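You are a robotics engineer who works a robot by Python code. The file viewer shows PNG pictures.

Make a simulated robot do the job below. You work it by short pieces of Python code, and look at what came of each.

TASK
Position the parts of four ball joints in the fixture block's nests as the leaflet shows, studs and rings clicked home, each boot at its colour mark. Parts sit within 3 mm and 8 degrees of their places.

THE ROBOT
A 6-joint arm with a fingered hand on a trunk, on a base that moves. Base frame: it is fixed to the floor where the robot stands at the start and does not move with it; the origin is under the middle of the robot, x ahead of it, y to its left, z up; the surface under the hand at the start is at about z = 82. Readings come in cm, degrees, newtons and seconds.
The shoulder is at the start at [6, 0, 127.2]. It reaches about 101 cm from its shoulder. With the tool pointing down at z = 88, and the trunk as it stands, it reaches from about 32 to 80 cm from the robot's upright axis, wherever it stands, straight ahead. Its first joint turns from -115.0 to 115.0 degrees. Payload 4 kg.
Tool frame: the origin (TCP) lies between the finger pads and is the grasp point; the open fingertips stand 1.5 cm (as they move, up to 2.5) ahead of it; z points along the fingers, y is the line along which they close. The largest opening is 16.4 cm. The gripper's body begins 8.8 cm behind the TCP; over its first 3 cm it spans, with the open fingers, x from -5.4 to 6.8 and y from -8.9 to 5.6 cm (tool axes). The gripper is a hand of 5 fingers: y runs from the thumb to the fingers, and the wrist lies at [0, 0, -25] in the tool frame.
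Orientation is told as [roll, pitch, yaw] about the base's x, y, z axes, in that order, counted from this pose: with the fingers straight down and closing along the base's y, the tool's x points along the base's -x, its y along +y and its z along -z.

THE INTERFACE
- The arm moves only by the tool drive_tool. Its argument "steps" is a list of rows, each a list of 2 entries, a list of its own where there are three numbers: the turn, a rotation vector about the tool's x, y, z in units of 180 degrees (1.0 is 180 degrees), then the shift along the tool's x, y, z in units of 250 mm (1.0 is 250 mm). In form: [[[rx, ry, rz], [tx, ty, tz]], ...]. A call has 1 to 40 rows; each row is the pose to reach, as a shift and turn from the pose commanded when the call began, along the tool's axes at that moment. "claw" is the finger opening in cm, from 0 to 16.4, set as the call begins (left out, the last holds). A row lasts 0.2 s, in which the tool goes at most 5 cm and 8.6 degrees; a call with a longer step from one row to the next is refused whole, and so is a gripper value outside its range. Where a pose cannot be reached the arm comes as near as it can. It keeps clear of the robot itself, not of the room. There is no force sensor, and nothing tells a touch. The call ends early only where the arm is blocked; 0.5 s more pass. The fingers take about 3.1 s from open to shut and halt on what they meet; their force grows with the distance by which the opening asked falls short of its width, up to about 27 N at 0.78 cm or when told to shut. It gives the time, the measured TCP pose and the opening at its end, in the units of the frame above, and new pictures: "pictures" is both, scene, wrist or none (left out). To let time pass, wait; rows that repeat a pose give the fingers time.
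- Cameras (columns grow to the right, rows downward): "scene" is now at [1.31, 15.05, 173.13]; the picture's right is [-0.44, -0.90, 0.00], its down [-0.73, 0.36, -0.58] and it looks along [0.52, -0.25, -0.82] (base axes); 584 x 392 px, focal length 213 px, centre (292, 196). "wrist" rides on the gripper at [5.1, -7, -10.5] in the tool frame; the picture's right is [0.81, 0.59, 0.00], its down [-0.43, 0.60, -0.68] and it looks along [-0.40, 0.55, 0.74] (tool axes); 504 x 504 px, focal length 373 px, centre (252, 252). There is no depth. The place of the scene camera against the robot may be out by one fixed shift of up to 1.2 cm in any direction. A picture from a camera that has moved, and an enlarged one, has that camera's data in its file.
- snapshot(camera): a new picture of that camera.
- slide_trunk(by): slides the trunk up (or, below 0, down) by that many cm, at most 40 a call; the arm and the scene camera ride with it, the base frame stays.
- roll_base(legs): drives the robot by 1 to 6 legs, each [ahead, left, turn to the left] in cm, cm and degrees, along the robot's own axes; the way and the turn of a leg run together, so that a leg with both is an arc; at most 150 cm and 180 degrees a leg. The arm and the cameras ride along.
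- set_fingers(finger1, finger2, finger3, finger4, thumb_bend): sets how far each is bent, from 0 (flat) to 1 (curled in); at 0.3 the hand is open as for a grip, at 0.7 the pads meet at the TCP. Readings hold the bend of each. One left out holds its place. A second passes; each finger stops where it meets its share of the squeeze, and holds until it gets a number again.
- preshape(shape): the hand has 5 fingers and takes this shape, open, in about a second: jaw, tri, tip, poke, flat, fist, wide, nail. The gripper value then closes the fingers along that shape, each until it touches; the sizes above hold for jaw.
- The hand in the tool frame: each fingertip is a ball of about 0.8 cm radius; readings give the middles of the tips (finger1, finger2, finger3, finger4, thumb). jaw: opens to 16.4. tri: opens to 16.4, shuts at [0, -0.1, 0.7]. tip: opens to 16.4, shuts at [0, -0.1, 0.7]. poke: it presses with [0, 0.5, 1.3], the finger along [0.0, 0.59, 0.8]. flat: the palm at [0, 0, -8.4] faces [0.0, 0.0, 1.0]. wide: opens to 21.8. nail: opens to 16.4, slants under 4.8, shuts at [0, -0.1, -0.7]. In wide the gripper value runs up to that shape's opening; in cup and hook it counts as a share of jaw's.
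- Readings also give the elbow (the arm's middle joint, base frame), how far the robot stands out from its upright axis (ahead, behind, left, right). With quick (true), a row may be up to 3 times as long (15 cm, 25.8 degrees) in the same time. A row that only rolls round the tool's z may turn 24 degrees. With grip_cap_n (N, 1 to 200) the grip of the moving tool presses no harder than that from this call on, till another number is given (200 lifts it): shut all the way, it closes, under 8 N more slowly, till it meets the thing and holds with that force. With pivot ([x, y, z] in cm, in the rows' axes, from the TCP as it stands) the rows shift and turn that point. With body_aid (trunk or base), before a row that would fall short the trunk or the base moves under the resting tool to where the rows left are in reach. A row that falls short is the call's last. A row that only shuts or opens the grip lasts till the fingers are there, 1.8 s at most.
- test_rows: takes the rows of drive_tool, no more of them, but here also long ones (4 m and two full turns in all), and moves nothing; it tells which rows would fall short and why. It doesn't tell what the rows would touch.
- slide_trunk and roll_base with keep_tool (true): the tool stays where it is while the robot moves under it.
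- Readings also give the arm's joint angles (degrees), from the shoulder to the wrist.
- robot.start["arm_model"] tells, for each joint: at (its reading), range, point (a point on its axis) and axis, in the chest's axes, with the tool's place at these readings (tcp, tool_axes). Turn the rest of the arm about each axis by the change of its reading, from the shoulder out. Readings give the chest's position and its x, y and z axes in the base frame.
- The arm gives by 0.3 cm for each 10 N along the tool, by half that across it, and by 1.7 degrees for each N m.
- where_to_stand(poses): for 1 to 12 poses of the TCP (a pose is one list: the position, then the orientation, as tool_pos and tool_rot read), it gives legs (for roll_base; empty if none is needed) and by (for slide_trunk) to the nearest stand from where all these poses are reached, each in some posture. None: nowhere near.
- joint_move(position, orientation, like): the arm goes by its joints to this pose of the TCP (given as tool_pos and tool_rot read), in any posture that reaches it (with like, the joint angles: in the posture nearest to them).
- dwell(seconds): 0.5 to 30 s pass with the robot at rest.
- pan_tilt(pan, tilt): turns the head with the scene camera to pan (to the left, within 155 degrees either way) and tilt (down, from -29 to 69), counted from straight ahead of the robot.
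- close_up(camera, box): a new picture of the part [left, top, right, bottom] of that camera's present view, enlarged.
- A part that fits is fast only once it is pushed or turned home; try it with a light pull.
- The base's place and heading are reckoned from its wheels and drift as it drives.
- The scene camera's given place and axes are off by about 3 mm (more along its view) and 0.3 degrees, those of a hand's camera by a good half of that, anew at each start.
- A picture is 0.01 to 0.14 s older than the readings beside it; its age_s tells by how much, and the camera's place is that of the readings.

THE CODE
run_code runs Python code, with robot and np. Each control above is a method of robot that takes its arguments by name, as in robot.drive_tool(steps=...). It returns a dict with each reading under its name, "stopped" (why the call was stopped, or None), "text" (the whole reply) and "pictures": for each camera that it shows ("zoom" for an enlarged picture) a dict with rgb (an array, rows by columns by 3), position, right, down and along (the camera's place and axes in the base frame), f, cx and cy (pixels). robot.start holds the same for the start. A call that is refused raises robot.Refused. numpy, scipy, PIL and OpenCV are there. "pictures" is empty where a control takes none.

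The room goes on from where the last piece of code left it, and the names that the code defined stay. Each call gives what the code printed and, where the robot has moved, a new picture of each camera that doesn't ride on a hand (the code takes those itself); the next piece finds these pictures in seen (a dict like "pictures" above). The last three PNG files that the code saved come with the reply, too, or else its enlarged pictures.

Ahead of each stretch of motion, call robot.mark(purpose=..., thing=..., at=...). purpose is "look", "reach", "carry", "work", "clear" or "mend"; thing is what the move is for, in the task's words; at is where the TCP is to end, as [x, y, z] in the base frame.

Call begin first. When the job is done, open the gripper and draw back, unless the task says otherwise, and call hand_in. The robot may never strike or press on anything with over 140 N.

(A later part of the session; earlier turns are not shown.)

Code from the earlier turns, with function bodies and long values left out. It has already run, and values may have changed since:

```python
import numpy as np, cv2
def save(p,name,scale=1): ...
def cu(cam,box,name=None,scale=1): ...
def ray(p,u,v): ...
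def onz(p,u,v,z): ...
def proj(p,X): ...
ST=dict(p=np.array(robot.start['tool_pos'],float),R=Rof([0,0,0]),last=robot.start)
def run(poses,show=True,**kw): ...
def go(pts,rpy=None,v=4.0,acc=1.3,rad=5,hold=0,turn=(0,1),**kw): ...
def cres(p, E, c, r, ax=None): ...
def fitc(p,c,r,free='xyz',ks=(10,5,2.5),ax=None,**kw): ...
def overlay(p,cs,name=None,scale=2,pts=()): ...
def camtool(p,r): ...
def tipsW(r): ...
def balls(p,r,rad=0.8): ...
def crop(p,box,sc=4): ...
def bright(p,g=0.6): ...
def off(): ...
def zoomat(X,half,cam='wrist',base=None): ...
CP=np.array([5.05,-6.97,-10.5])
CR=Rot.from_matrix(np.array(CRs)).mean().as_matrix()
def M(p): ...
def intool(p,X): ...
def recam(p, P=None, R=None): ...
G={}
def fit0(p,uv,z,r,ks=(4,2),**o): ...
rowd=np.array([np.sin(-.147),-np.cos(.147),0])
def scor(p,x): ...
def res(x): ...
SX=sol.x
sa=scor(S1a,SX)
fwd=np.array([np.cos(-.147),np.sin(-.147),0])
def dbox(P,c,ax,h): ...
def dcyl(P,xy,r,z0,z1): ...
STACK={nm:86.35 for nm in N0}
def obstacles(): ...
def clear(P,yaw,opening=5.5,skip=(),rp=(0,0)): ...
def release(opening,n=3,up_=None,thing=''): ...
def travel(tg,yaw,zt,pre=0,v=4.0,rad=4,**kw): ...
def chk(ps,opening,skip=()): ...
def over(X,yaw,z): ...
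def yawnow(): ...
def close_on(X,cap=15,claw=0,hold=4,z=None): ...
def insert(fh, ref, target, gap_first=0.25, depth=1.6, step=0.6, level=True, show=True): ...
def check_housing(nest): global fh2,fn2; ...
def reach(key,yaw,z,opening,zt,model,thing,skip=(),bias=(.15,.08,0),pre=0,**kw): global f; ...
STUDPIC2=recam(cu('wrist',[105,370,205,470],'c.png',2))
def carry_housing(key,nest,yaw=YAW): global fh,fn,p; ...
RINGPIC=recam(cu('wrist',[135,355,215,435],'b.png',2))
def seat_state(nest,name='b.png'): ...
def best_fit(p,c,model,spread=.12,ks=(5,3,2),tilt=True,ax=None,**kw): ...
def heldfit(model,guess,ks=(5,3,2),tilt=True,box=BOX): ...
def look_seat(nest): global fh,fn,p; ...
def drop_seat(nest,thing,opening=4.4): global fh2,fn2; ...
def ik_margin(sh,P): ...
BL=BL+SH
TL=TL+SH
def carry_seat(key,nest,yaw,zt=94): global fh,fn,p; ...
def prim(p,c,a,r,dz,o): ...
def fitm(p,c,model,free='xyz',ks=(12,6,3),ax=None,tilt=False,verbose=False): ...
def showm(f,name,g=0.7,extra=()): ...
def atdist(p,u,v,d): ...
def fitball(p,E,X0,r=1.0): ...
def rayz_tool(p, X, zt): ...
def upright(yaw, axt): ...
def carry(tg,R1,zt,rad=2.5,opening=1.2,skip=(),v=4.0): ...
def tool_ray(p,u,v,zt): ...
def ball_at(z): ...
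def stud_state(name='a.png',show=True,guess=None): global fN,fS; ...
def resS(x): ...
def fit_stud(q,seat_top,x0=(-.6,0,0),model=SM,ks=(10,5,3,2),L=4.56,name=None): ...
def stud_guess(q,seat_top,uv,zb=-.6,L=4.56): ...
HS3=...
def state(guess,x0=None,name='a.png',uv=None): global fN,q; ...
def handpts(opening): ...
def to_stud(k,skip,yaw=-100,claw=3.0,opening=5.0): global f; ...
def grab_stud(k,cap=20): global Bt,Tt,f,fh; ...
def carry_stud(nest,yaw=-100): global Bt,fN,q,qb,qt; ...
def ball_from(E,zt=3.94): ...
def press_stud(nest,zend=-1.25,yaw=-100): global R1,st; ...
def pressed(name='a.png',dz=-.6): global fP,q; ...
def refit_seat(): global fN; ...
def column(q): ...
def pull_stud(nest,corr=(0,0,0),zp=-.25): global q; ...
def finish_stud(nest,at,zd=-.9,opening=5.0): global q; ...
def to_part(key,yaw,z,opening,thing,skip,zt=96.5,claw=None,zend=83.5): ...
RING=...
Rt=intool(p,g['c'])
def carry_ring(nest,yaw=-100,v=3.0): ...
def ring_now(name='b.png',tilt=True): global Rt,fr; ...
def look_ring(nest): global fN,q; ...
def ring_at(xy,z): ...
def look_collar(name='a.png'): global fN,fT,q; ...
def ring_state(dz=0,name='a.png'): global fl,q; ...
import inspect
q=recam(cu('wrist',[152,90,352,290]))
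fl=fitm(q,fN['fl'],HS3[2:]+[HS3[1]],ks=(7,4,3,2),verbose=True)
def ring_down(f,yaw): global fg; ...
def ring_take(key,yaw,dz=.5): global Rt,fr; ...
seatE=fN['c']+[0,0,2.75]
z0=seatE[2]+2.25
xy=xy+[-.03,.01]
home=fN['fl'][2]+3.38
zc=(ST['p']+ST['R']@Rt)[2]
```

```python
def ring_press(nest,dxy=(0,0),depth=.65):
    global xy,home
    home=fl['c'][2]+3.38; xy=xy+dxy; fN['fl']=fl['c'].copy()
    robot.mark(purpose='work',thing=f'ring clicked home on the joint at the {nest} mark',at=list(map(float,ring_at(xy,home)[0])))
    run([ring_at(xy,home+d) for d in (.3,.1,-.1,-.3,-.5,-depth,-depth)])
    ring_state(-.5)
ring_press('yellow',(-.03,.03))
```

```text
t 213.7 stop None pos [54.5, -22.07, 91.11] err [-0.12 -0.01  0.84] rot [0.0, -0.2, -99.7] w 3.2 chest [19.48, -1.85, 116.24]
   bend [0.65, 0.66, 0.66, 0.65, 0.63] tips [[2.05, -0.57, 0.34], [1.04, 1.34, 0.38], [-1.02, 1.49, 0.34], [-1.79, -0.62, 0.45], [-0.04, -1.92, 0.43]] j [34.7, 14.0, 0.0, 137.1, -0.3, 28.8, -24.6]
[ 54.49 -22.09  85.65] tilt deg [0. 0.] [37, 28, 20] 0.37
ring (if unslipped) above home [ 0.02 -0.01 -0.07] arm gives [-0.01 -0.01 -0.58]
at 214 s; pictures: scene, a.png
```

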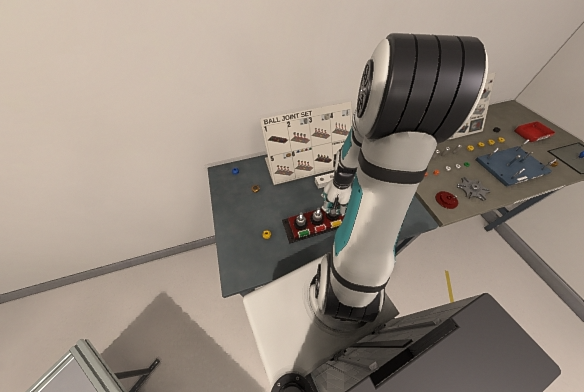

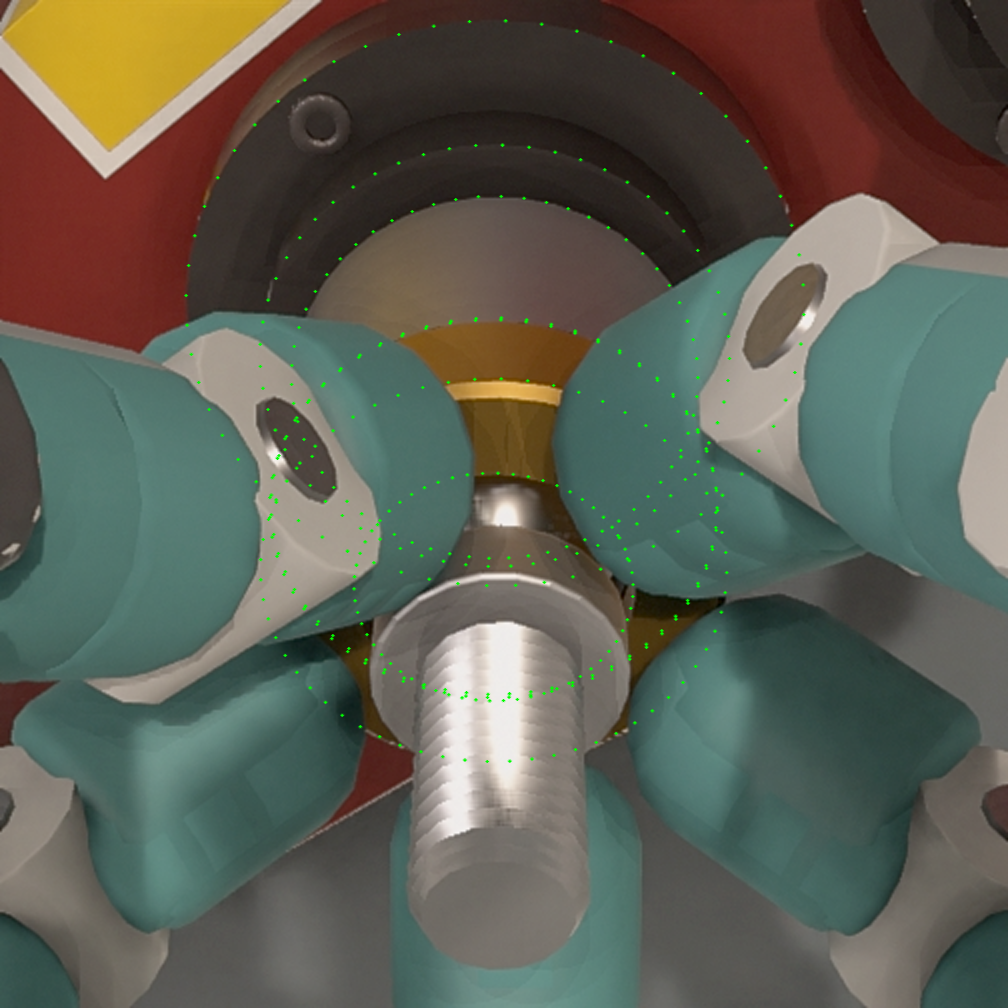

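```python
def ring_pull(nest):
    robot.mark(purpose='work',thing=f'light pull on the ring at the {nest} mark',at=list(map(float,ring_at(xy,home+.4)[0])))
    run([ring_at(xy,home+d) for d in (-.3,0,.25,.4)])
    ring_state(0)
ring_pull('yellow')
```

```text
t 214.9 stop None pos [54.5, -22.08, 91.19] err [-0.12 -0.02 -0.13] rot [0.0, -0.2, -99.7] w 3.17 chest [19.56, -2.02, 116.27]
   bend [0.65, 0.66, 0.67, 0.65, 0.63] tips [[1.82, -0.67, 0.53], [1.04, 1.34, 0.38], [-1.02, 1.49, 0.34], [-1.79, -0.62, 0.45], [-0.04, -1.92, 0.43]] j [34.8, 13.3, 0.0, 137.4, -0.1, 29.1, -24.9]
[ 54.52 -22.11  86.51] tilt deg [0. 0.] [38, 29, 2] 0.3
ring (if unslipped) above home [-0.01  0.01  0.12] arm gives [ 0.01 -0.04  0.28]
at 215 s; pictures: scene, a.png
```

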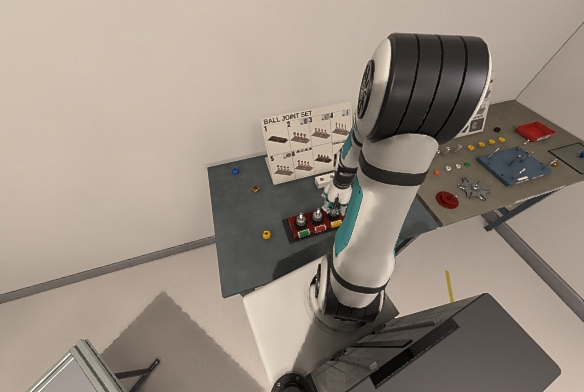

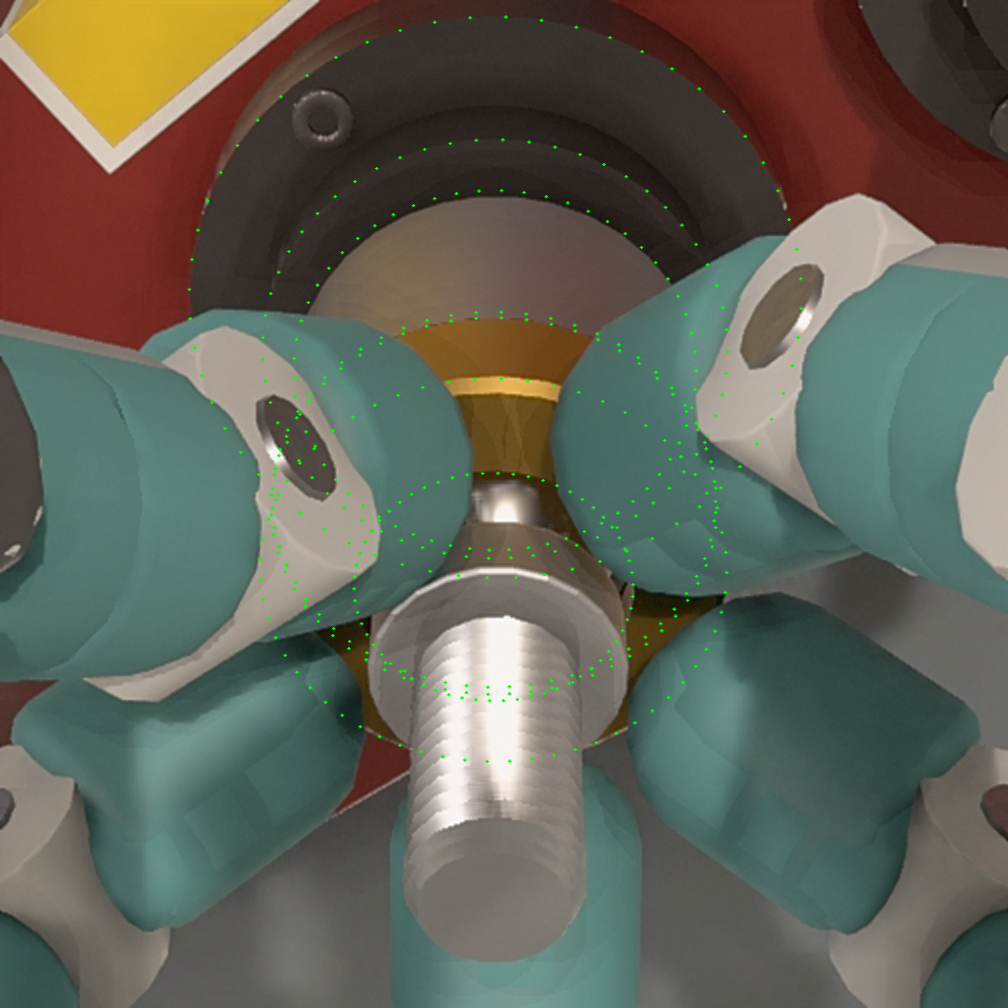

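```python
run([ring_at(xy,home+d) for d in (.55,.68)])
ring_state(0.2)
```

```text
t 215.7 stop None pos [54.51, -22.04, 91.43] err [-0.11  0.02 -0.17] rot [0.0, -0.2, -99.7] w 3.17 chest [19.55, -2.02, 116.28]
   bend [0.65, 0.66, 0.67, 0.65, 0.63] tips [[1.82, -0.67, 0.53], [1.04, 1.34, 0.38], [-1.02, 1.49, 0.34], [-1.79, -0.62, 0.45], [-0.04, -1.92, 0.43]] j [34.9, 13.0, 0.0, 137.4, -0.1, 29.4, -24.9]
[ 54.51 -22.08  86.56] tilt deg [0. 0.] [35, 27, 4] 0.27
ring (if unslipped) above home [-0.01 -0.02  0.35] arm gives [ 0.01 -0.01  0.33]
at 216 s; pictures: scene, a.png
```

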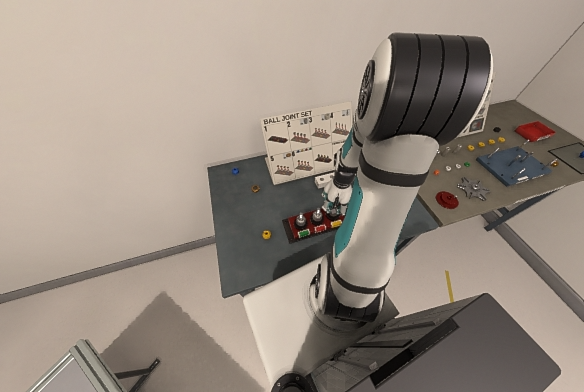

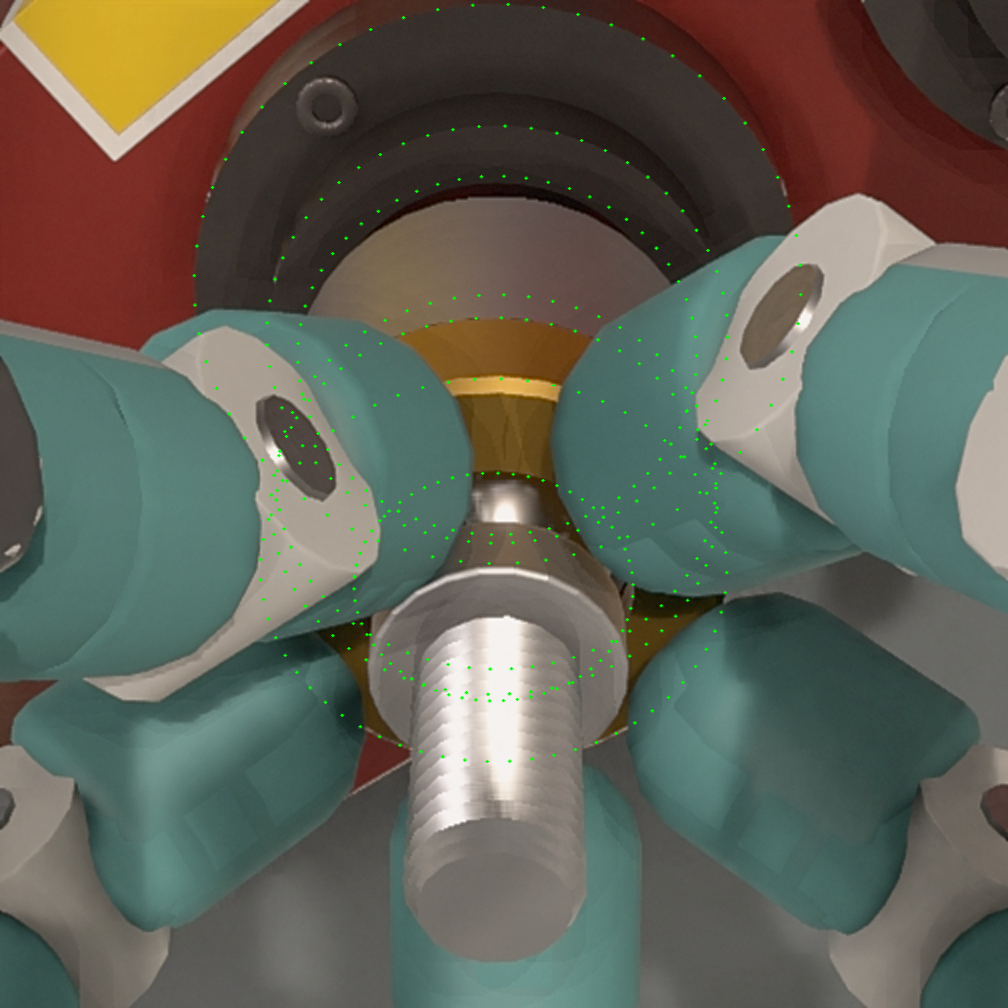

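```python
def ring_done(nest):
    global q,fl
    robot.mark(purpose='work',thing=f'joint back down in the nest at the {nest} mark',at=list(map(float,ring_at(xy,home-.15)[0])))
    run([ring_at(xy,home+d) for d in (.35,.05,-.15)])
    release(5.4,thing=f'ring at the {nest} mark')
    STACK[nest]=89.8
    q=recam(cu('wrist',[152,90,352,290]))
    fl=fitm(q,fN['fl']+[0,0,-.1],HS3[2:]+[HS3[1]],ks=(7,4,3,2),verbose=True)
    showm(fl,'a.png',extra=[(fl['c']+[0,0,3.38],1.075),(fl['c']+[0,0,3.3],1.8),(fl['c']+[0,0,2.4],1.8)])
ring_done('yellow')
print(BL,TL,rowd,fwd,BL+rowd*42,TL+rowd*42, SX)
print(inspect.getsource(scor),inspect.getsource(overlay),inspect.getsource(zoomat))
s=robot.snapshot(camera='scene')['pictures']['scene']
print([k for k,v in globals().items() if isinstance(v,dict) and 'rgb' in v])
```

```text
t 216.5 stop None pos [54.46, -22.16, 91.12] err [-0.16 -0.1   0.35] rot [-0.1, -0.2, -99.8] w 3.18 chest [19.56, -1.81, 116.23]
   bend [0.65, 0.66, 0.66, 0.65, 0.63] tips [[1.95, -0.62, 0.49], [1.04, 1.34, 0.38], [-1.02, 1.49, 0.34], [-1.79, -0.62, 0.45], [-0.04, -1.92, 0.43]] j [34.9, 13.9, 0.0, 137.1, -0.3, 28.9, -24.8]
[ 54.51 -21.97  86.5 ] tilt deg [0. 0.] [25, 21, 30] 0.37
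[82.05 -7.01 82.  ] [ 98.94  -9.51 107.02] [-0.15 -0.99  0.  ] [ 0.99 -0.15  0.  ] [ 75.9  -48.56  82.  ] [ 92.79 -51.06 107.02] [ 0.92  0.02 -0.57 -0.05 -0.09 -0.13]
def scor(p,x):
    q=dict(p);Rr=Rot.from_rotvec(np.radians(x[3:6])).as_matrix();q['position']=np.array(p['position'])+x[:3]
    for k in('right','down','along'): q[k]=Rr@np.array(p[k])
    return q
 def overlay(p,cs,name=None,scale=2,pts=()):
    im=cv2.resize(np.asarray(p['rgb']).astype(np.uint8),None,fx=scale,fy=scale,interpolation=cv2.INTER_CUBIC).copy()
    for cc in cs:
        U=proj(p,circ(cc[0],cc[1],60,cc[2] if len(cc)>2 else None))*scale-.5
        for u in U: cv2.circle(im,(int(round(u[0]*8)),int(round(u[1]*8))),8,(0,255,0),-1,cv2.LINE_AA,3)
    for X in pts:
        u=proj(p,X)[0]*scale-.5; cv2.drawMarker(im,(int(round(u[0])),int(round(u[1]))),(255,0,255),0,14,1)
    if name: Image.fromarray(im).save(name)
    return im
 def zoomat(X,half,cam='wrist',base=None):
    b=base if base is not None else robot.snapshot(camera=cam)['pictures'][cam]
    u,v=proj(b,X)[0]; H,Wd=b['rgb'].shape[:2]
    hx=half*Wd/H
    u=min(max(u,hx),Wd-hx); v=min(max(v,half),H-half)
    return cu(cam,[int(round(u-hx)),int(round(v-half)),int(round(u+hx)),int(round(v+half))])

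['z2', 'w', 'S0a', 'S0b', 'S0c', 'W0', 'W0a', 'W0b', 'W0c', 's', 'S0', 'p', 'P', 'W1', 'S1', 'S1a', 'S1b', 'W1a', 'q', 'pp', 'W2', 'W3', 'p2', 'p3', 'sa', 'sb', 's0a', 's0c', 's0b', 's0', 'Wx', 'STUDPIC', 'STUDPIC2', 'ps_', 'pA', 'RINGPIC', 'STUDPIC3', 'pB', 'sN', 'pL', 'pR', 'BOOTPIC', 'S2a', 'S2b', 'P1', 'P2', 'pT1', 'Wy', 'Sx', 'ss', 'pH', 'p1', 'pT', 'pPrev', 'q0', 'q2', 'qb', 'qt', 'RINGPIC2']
at 218 s; pictures: scene, a.png
```

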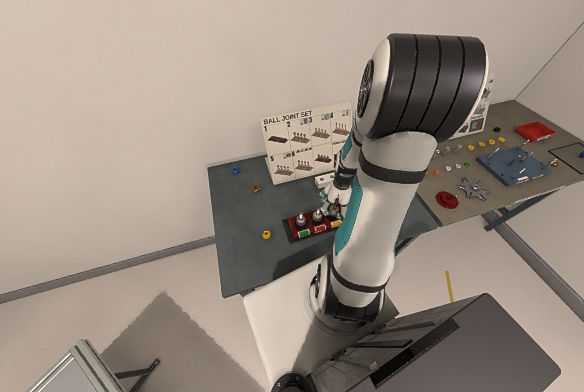

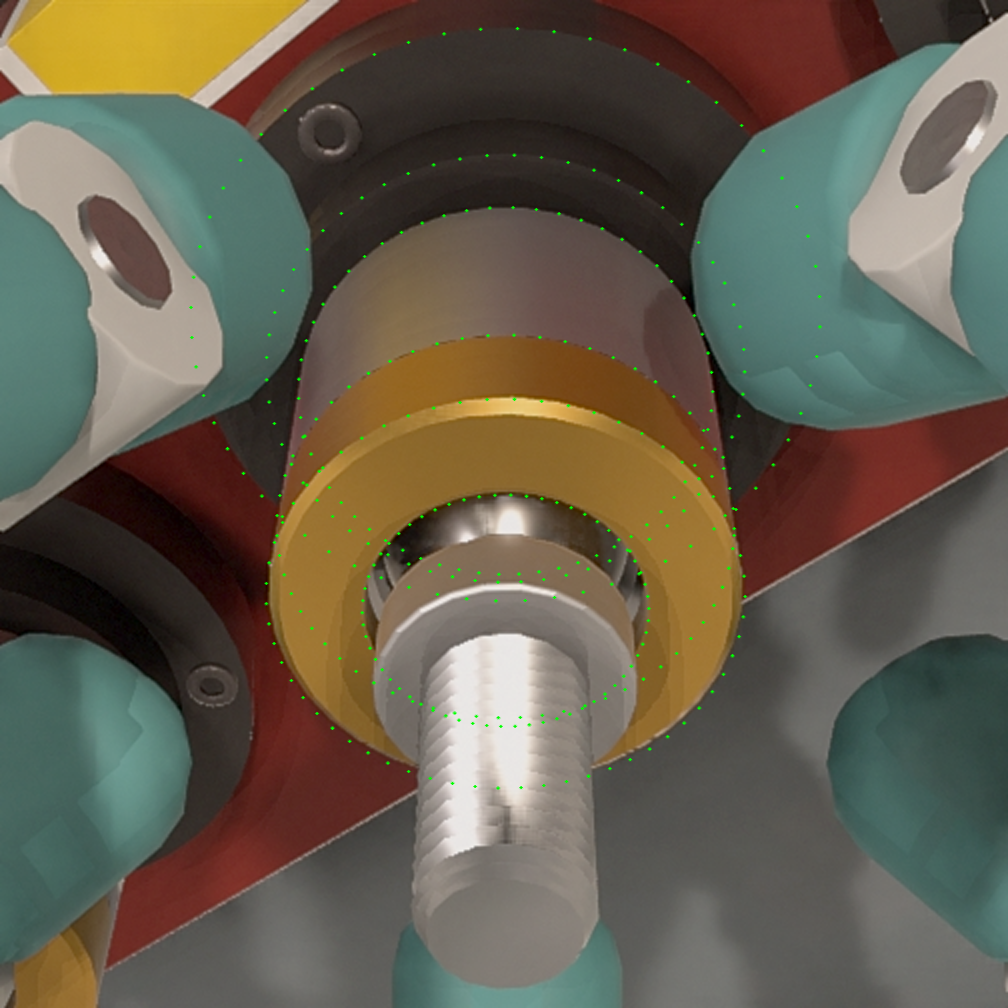

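```python
BR=BL+rowd*42
for k,v in list(globals().items()):
    if isinstance(v,dict) and 'rgb' in v:
        H,W_=v['rgb'].shape[:2]
        u=proj(v,np.array([G['Rb'],BR]))
        d=(G['Rb']-np.array(v['position']))@np.array(v['along'])
        if d>0 and (u>0).all() and (u[:,0]<W_).all() and (u[:,1]<H).all(): print(k,np.round(v['position'],1),round(v['f']),v['rgb'].shape,np.round(u).tolist())
```

```text
z2 [  1.3  15.  173.1] 758 (392, 584, 3) [[480.0, 35.0], [459.0, 54.0]]
w [ 57.5 -46.2  97.6] 373 (504, 504, 3) [[394.0, 319.0], [455.0, 252.0]]
s [ 20.8  13.1 162.2] 213 (392, 584, 3) [[359.0, 158.0], [352.0, 165.0]]
S0 [  1.3  15.  173.1] 213 (392, 584, 3) [[338.0, 150.0], [332.0, 155.0]]
P [ 57.2 -25.6  99. ] 2347 (504, 504, 3) [[291.0, 302.0], [445.0, 77.0]]
S1 [  1.5  15.3 173.1] 695 (392, 584, 3) [[253.0, 97.0], [234.0, 115.0]]
S1a [  1.5  15.3 173.1] 1380 (392, 584, 3) [[280.0, 97.0], [241.0, 133.0]]
sa [  2.4  15.3 172.5] 1380 (392, 584, 3) [[284.0, 100.0], [245.0, 137.0]]
s0 [  2.2  15.1 172.6] 213 (392, 584, 3) [[338.0, 150.0], [332.0, 156.0]]
Wx [ 67.5 -21.8 101. ] 373 (504, 504, 3) [[88.0, 361.0], [102.0, 318.0]]
STUDPIC2 [ 60.  -17.1  96. ] 1878 (504, 504, 3) [[265.0, 442.0], [330.0, 285.0]]
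RINGPIC [ 57.2 -25.6  99. ] 2347 (504, 504, 3) [[291.0, 302.0], [445.0, 77.0]]
sN [  2.4  15.2 172.5] 213 (392, 584, 3) [[339.0, 150.0], [333.0, 156.0]]
Wy [ 67.3 -22.  103.2] 373 (504, 504, 3) [[99.0, 340.0], [113.0, 299.0]]
at 218 s; pictures: none, as the robot has not moved
```

```python
TR=TL+rowd*42
edge=[BR+(TR-BR)*t for t in (0,.1,.2,.3,.5,.75,1)]+[BR-rowd*3,BR-rowd*6]
overlay(bright(scor(sa,SX),.8),[(G['Rb'],1.8)],'a.png',pts=edge)
overlay(bright(RINGPIC,.8),[(G['Rb'],1.8)],'b.png',pts=edge)
overlay(bright(STUDPIC2,.8),[(G['Rb'],1.8)],'c.png',pts=edge);
```

```text
at 218 s; pictures: a.png, b.png, c.png
```

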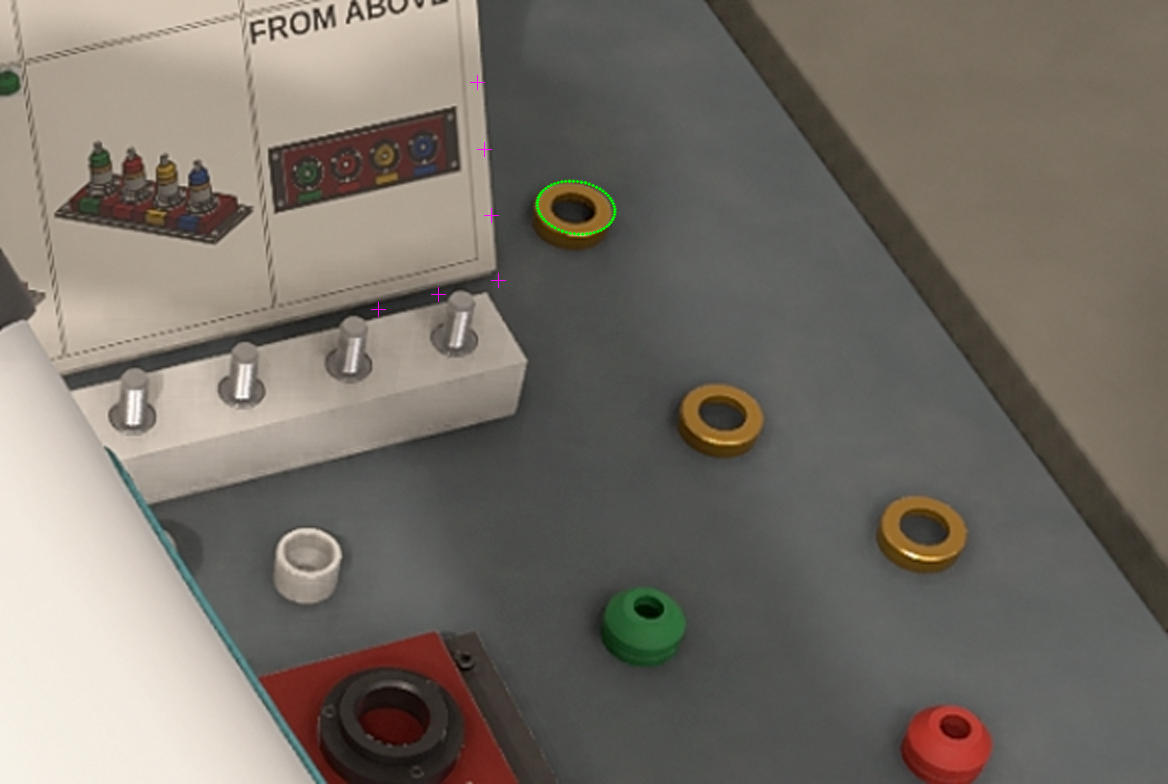

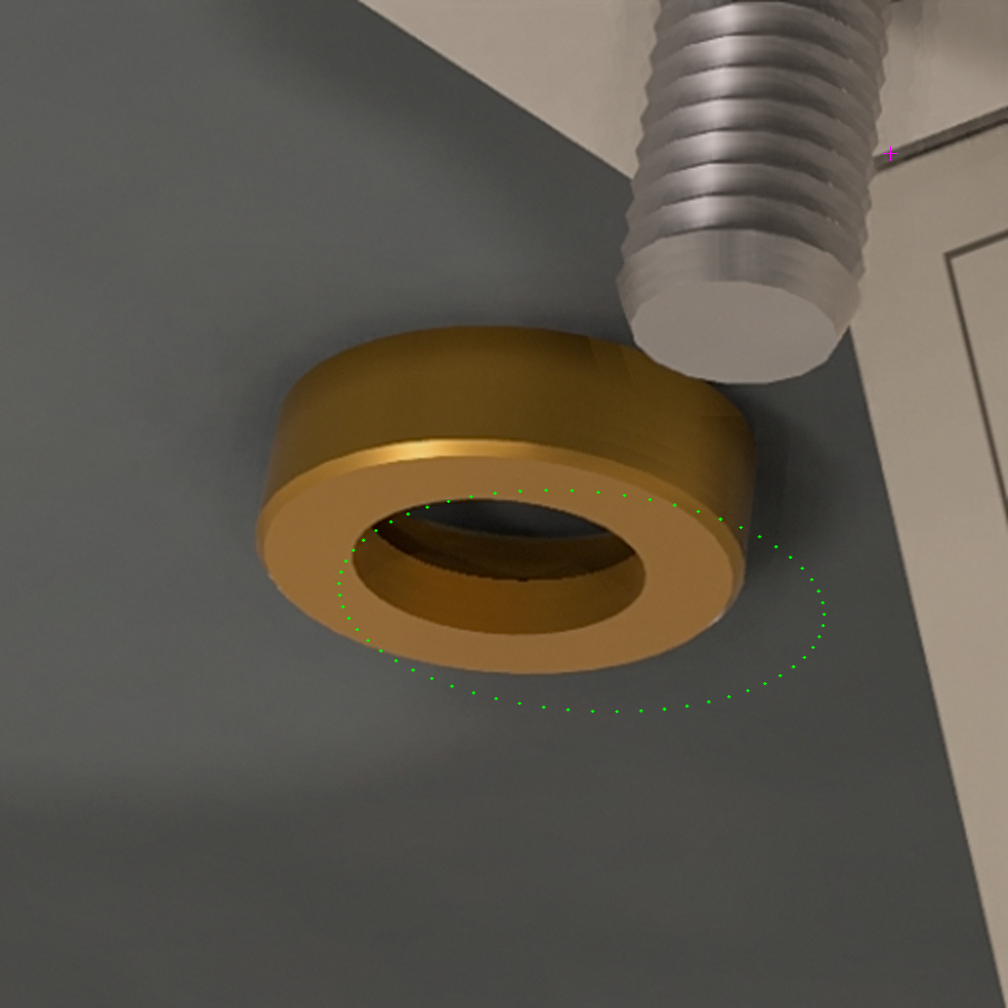

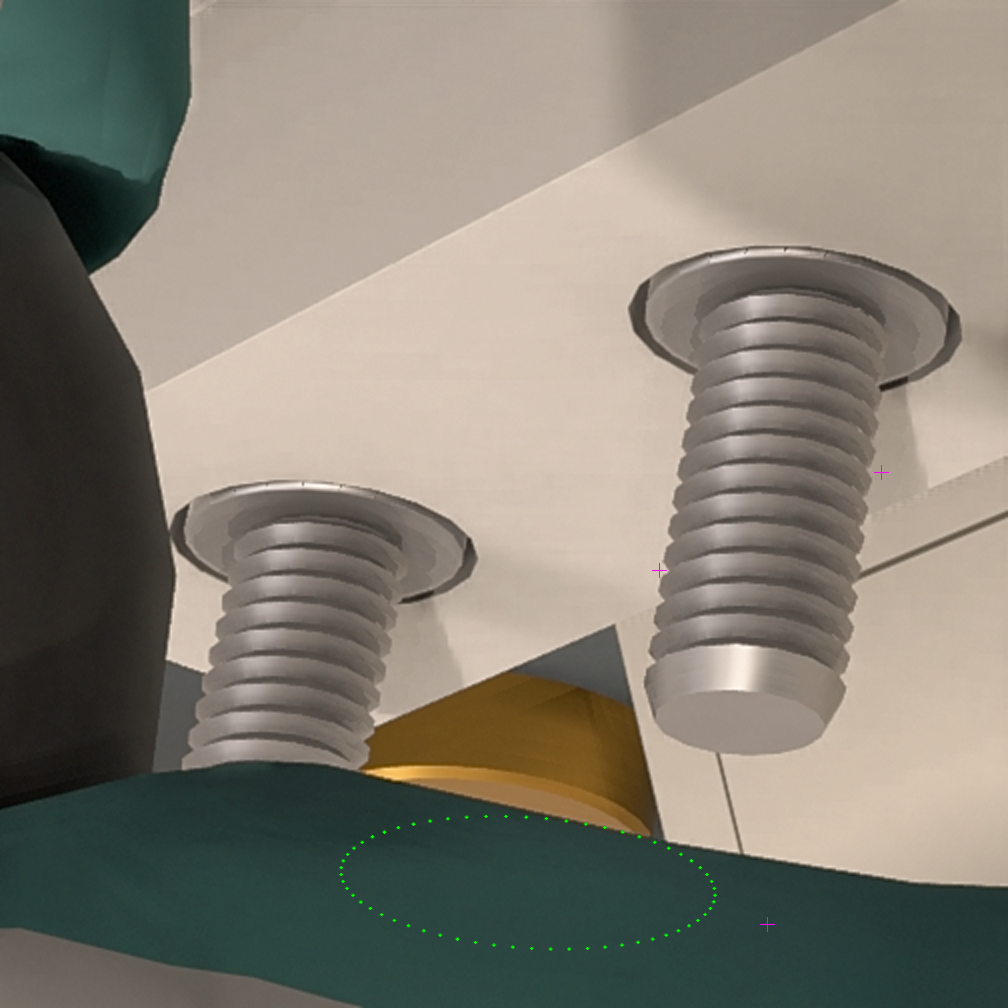

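```python
for yaw in list(range(-170,-20,6)):
    print(yaw,[clear(over(G['Rb']+off*rowd,yaw,83.3),yaw,op,skip=['Rb'])[0][0] for off,op in((0,5),(.8,5.4),(.8,4.2))])
```

```text
-170 [-0.7, -0.1, 0.3]
-164 [-0.3, 0.2, 0.6]
-158 [-0.1, 0.6, 0.8]
-152 [-0.6, 0.1, 0.4]
-146 [-0.9, -0.2, 0.1]
-140 [-1.1, -0.6, -0.2]
-134 [-1.3, -0.9, -0.4]
-128 [-1.3, -1.1, -0.6]
-122 [-1.3, -1.0, -0.4]
-116 [-1.2, -0.8, -0.3]
-110 [-1.1, -0.5, -0.1]
-104 [-0.9, -0.4, 0.1]
-98 [-0.7, -0.1, 0.4]
-92 [-0.3, 0.2, 0.7]
-86 [-0.1, 0.6, 0.8]
-80 [-0.5, 0.1, 0.4]
-74 [-0.9, -0.2, 0.1]
-68 [-1.1, -0.6, -0.2]
-62 [-1.3, -0.9, -0.4]
-56 [-1.3, -1.1, -0.6]
-50 [-1.3, -1.0, -0.5]
-44 [-1.2, -0.8, -0.3]
-38 [-1.2, -0.6, -0.2]
-32 [-0.9, -0.4, 0.1]
-26 [-0.7, -0.1, 0.3]
at 218 s; pictures: none, as the robot has not moved
```

```python
G['Rb']=G['Rb']+[-.25,0,-.2]
yaw=-86
tg=over(G['Rb']+1.5*rowd,yaw,87)
robot.mark(purpose='reach',thing='third ring',at=list(map(float,over(G['Rb']+.8*rowd,yaw,83.2))))
ps=travel(tg,yaw,96.0,rad=3)
c,t=chk(ps,5.4,skip=['Rb','stud yellow','nest yellow']); assert c>.3 and 'every' in t
run(ps)
p=recam(cu('wrist',[182,105,322,245]))
w=recam(robot.snapshot(camera='wrist')['pictures']['wrist'])
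overlay(bright(w,.8),[(G['Rb'],1.8)],'b.png',pts=[e+[-.25,0,-.2] for e in edge])
sp=robot.snapshot(camera='scene')['pictures']['scene']
save(zoomat(G['Rb']+[0,0,5],22,'scene',sp),'c.png',2)
```

```text
clearance (1.0, 'leaflet row 16/17') | every row is in reach
t 222.0 stop None pos [76.92, -55.3, 87.38] err [-0.33  0.09  0.38] rot [0.1, -0.2, -86.1] w 5.3 chest [19.82, -2.04, 116.21]
   bend [0.57, 0.57, 0.57, 0.57, 0.57] tips [[3.25, -1.09, 0.66], [2.01, 2.79, 0.57], [-2.11, 2.91, 0.68], [-3.35, -1.09, 0.66], [0.02, -3.46, 0.74]] j [46.1, 72.1, 0.0, 38.9, -0.2, 68.7, -49.9]
at 222 s; pictures: scene, b.png, c.png
```

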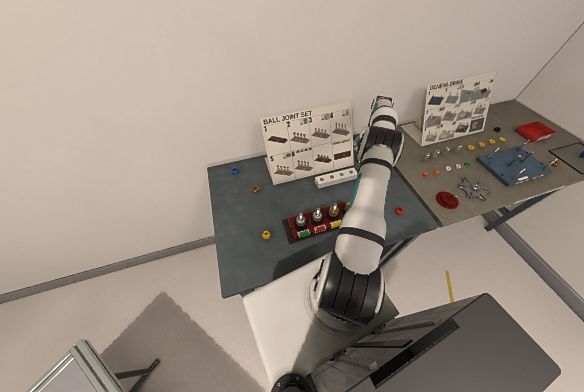

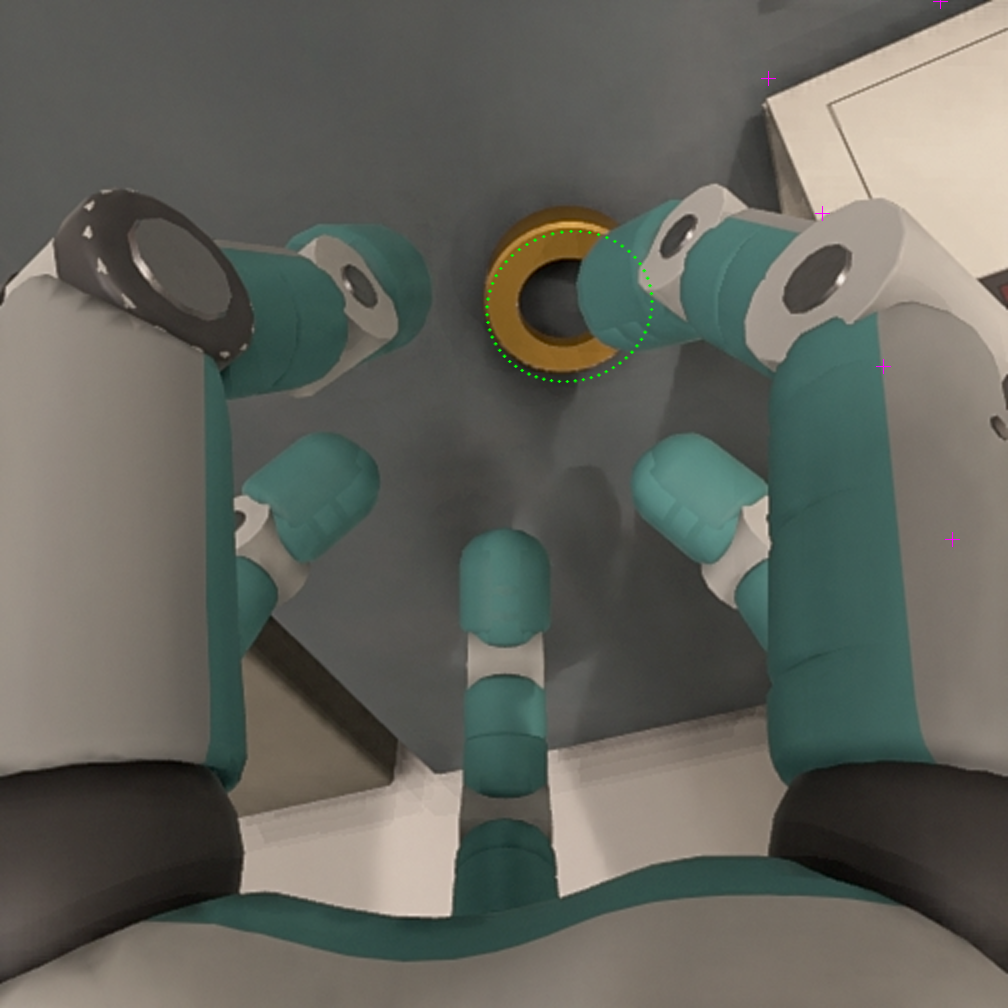

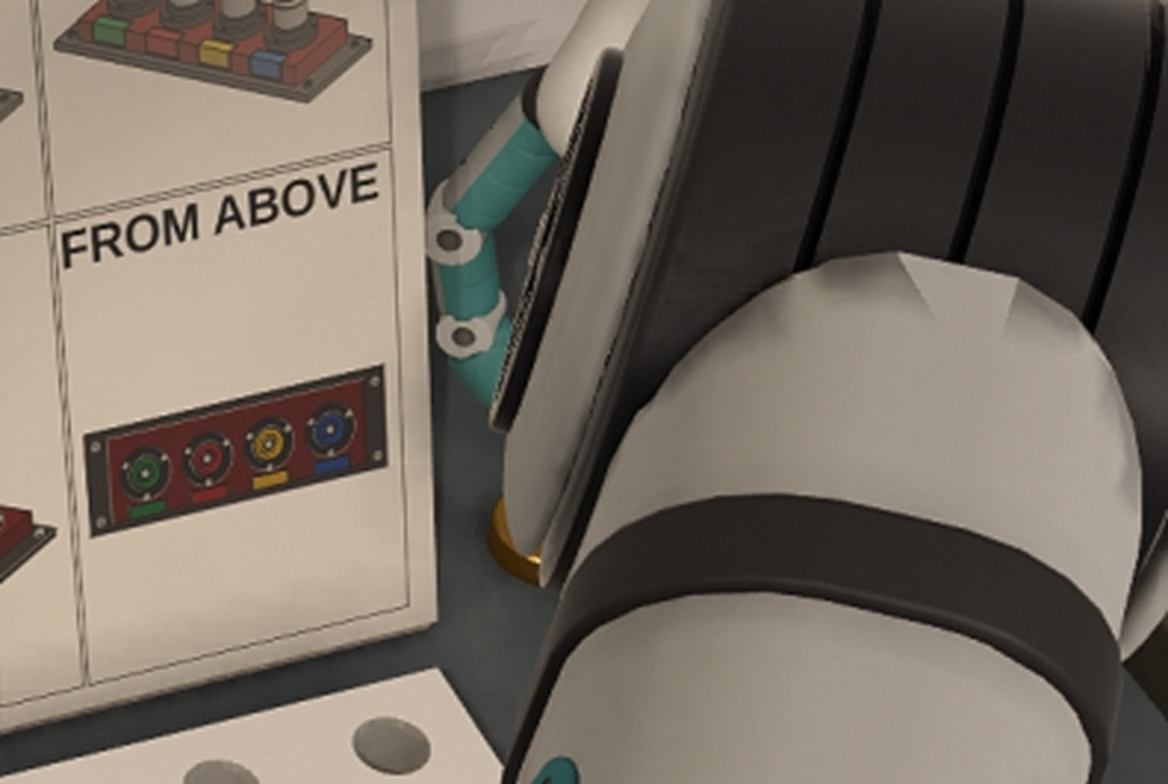

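```python
p=recam(cu('wrist',[222,85,362,225]))
RB=[(1.075, 0, {'chan': (1, 0, -1), 'pol': 1, 'thr': 2,'arc':[(-270,-90)]}),(1.8,0,{'chan':(1,0,-1),'pol':-1,'thr':2,'arc':[(60,170)]})]+[(r,dz,{**o,'arc':[(-140,-75)]}) for r,dz,o in RING[1:]]
RB[1]=(1.72,0,RB[1][2])
f=best_fit(p,G['Rb']+[0,0,-.25],[RB[0]]+RB[2:],tilt=False,spread=.15,ks=(8,5,3));showm(f,'a.png',extra=[(f['c']-[0,0,.085],1.8)])
zt=f['c'][2]-.98
pz=recam(cu('wrist',[352,25,452,125]));save(bright(pz,.7),'b.png',2)
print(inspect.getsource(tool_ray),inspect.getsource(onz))
```

```text
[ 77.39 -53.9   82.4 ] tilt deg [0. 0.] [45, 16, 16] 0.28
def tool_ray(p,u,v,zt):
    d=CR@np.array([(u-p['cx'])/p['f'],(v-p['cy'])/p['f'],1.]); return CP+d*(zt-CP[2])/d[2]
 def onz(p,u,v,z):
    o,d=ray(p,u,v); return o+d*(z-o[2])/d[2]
at 222 s; pictures: a.png, b.png
```

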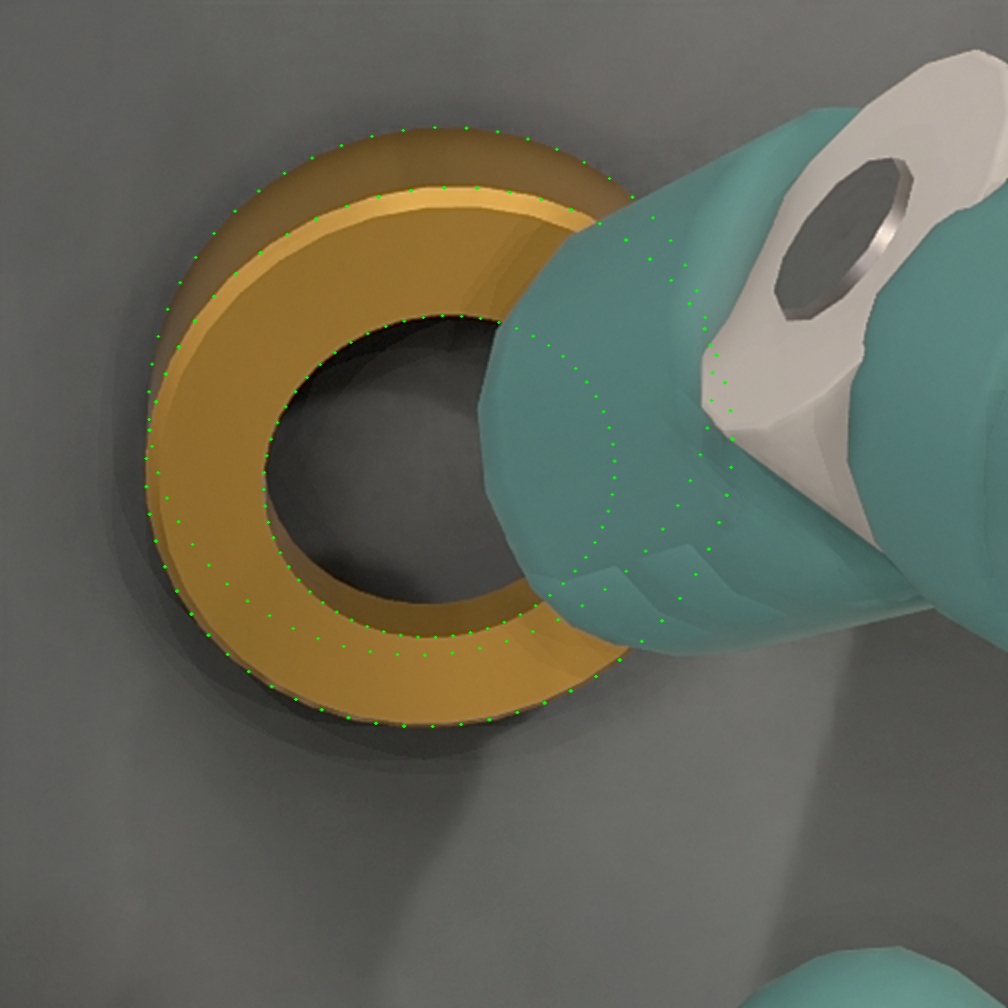

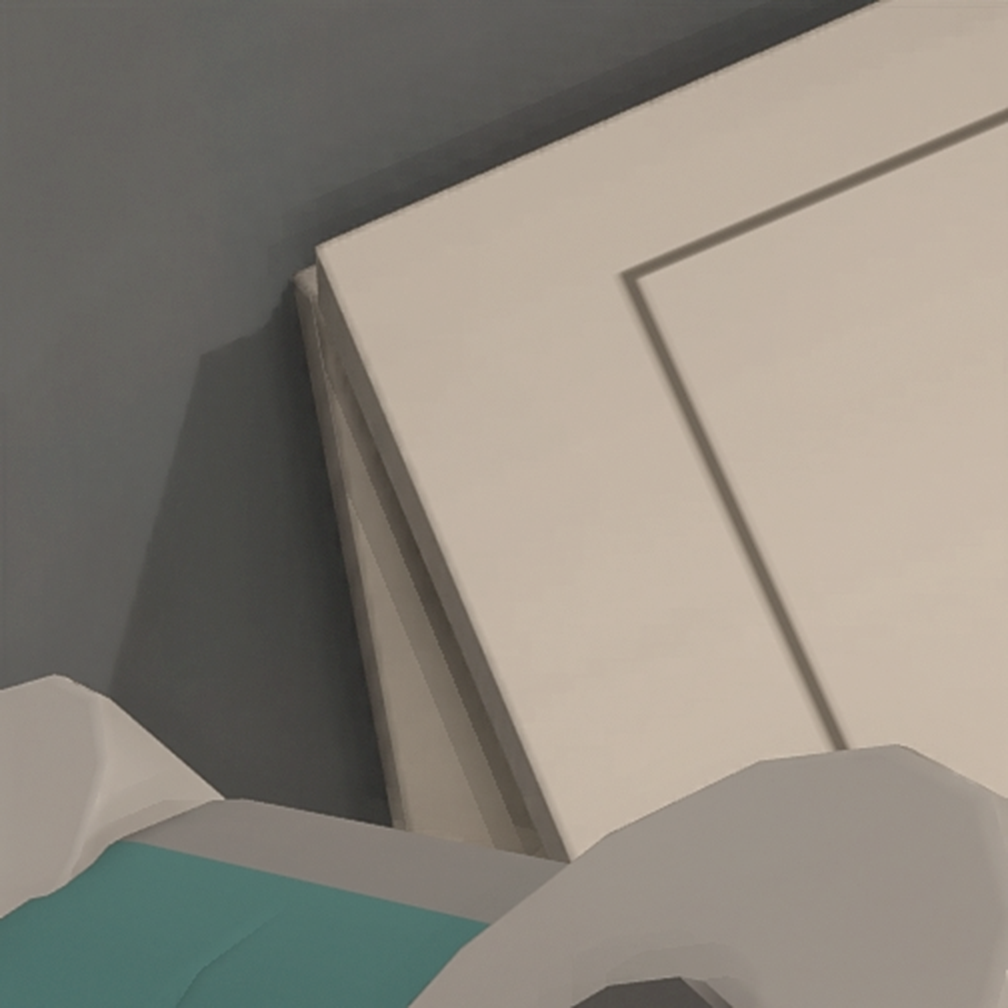

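```python
A=onz(pz,293/2,283/2,zt);B=onz(pz,393/2,825/2,zt)
print(A,B,'lateral from ring',(f['c']-A)@rowd,(f['c']-B)@rowd,'fwd',(f['c']-A)@fwd)
# board corner on the same lateral plane
def onplane(p,u,v,P0,n):
    o,d=ray(p,u,v); return o+d*((P0-o)@n)/(d@n)
print(onplane(pz,317/2,247/2,A,rowd),onplane(pz,575/2,860/2,A,rowd))
# knuckles of finger1 from the wrist picture (pin on the side face, ~0.85 off its mid-plane)
a=np.radians(-18);e=np.array([np.cos(a),np.sin(a),0]);n=np.array([np.sin(a),-np.cos(a),0])
for u,v in((818,280),(678,233)):
    d=CR@np.array([(u/2-w['cx'])/w['f'],(v/2-w['cy'])/w['f'],1.])
    for off in(.8,.95):
        X=CP+d*(off-CP@n)/(d@n);print(off,round(X@e,2),round(X[2],2))
# finger2 from scene
sz=scor(zoomat(G['Rb']+[0,0,5],22,'scene',sp),SX)
a=np.radians(54);e2=ST['R']@np.array([np.cos(a),np.sin(a),0]);n2=ST['R']@np.array([np.sin(a),-np.cos(a),0])
Pm=np.array(ST['last']['tool_pos'])
for u,v in((450,240),(463,337),(426,232),(436,335)):
    X=onplane(sz,u/2,v/2,Pm+n2*.85,n2);print(round((X-Pm)@e2,2),round(Pm[2]-X[2],2))
print(proj(sz,BR)*2,proj(sz,BR+(TR-BR)*.4)*2)
```

```text
[ 76.19 -48.77  81.42] [ 78.48 -49.11  81.42] lateral from ring 4.896655724655444 4.895324248390821 fwd 1.9373298252017752
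[ 75.9  -48.73  81.99] [ 77.32 -48.94  84.47]
0.8 6.09 -3.92
0.95 6.12 -4.16
0.8 5.01 -0.76
0.95 5.08 -1.1
6.48 -4.12
5.35 -0.99
7.17 -4.16
6.08 -0.8
[[428.68 629.97]] [[398.77 206.85]]
at 222 s; pictures: 431_zoom.png
```

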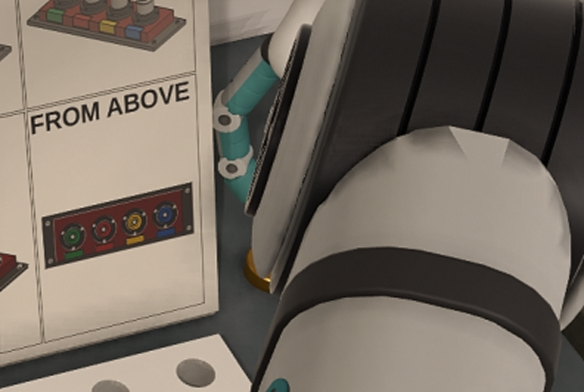

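```python
away=-(ST['R']@np.array([np.cos(np.radians(18)),np.sin(np.radians(18)),0]));print(away)
c0=f['c']
go([over(c0+1.2*away,yaw,85.2),over(c0+.55*away,yaw,c0[2]+.95)],v=1.5,acc=.6,rad=2,claw=5.0)
p=recam(cu('wrist',[182,130,342,290]))
fg=fitm(p,c0,RING,ks=(8,4,2),verbose=True);print('in tool',intool(p,fg['c']));showm(fg,'a.png')
sp=robot.snapshot(camera='scene')['pictures']['scene']
save(zoomat(G['Rb']+[0,0,5],22,'scene',sp),'c.png',2)
```

```text
[-0.24 -0.97 -0.  ]
t 223.3 stop None pos [77.08, -54.5, 83.59] err [-0.18 -0.04  0.24] rot [0.1, -0.2, -86.1] w 4.87 chest [19.82, -2.03, 116.22]
   bend [0.58, 0.58, 0.58, 0.58, 0.58] tips [[3.1, -1.03, 0.73], [1.98, 2.6, 0.69], [-1.92, 2.62, 0.75], [-3.18, -0.94, 0.72], [-0.02, -3.27, 0.7]] j [45.5, 74.2, 0.0, 40.4, -0.2, 65.1, -49.3]
[ 77.29 -53.81  82.53] tilt deg [0. 0.] [90, 14, 13] 0.28
in tool [0.65 0.07 0.82]
at 223 s; pictures: scene, a.png, c.png
```

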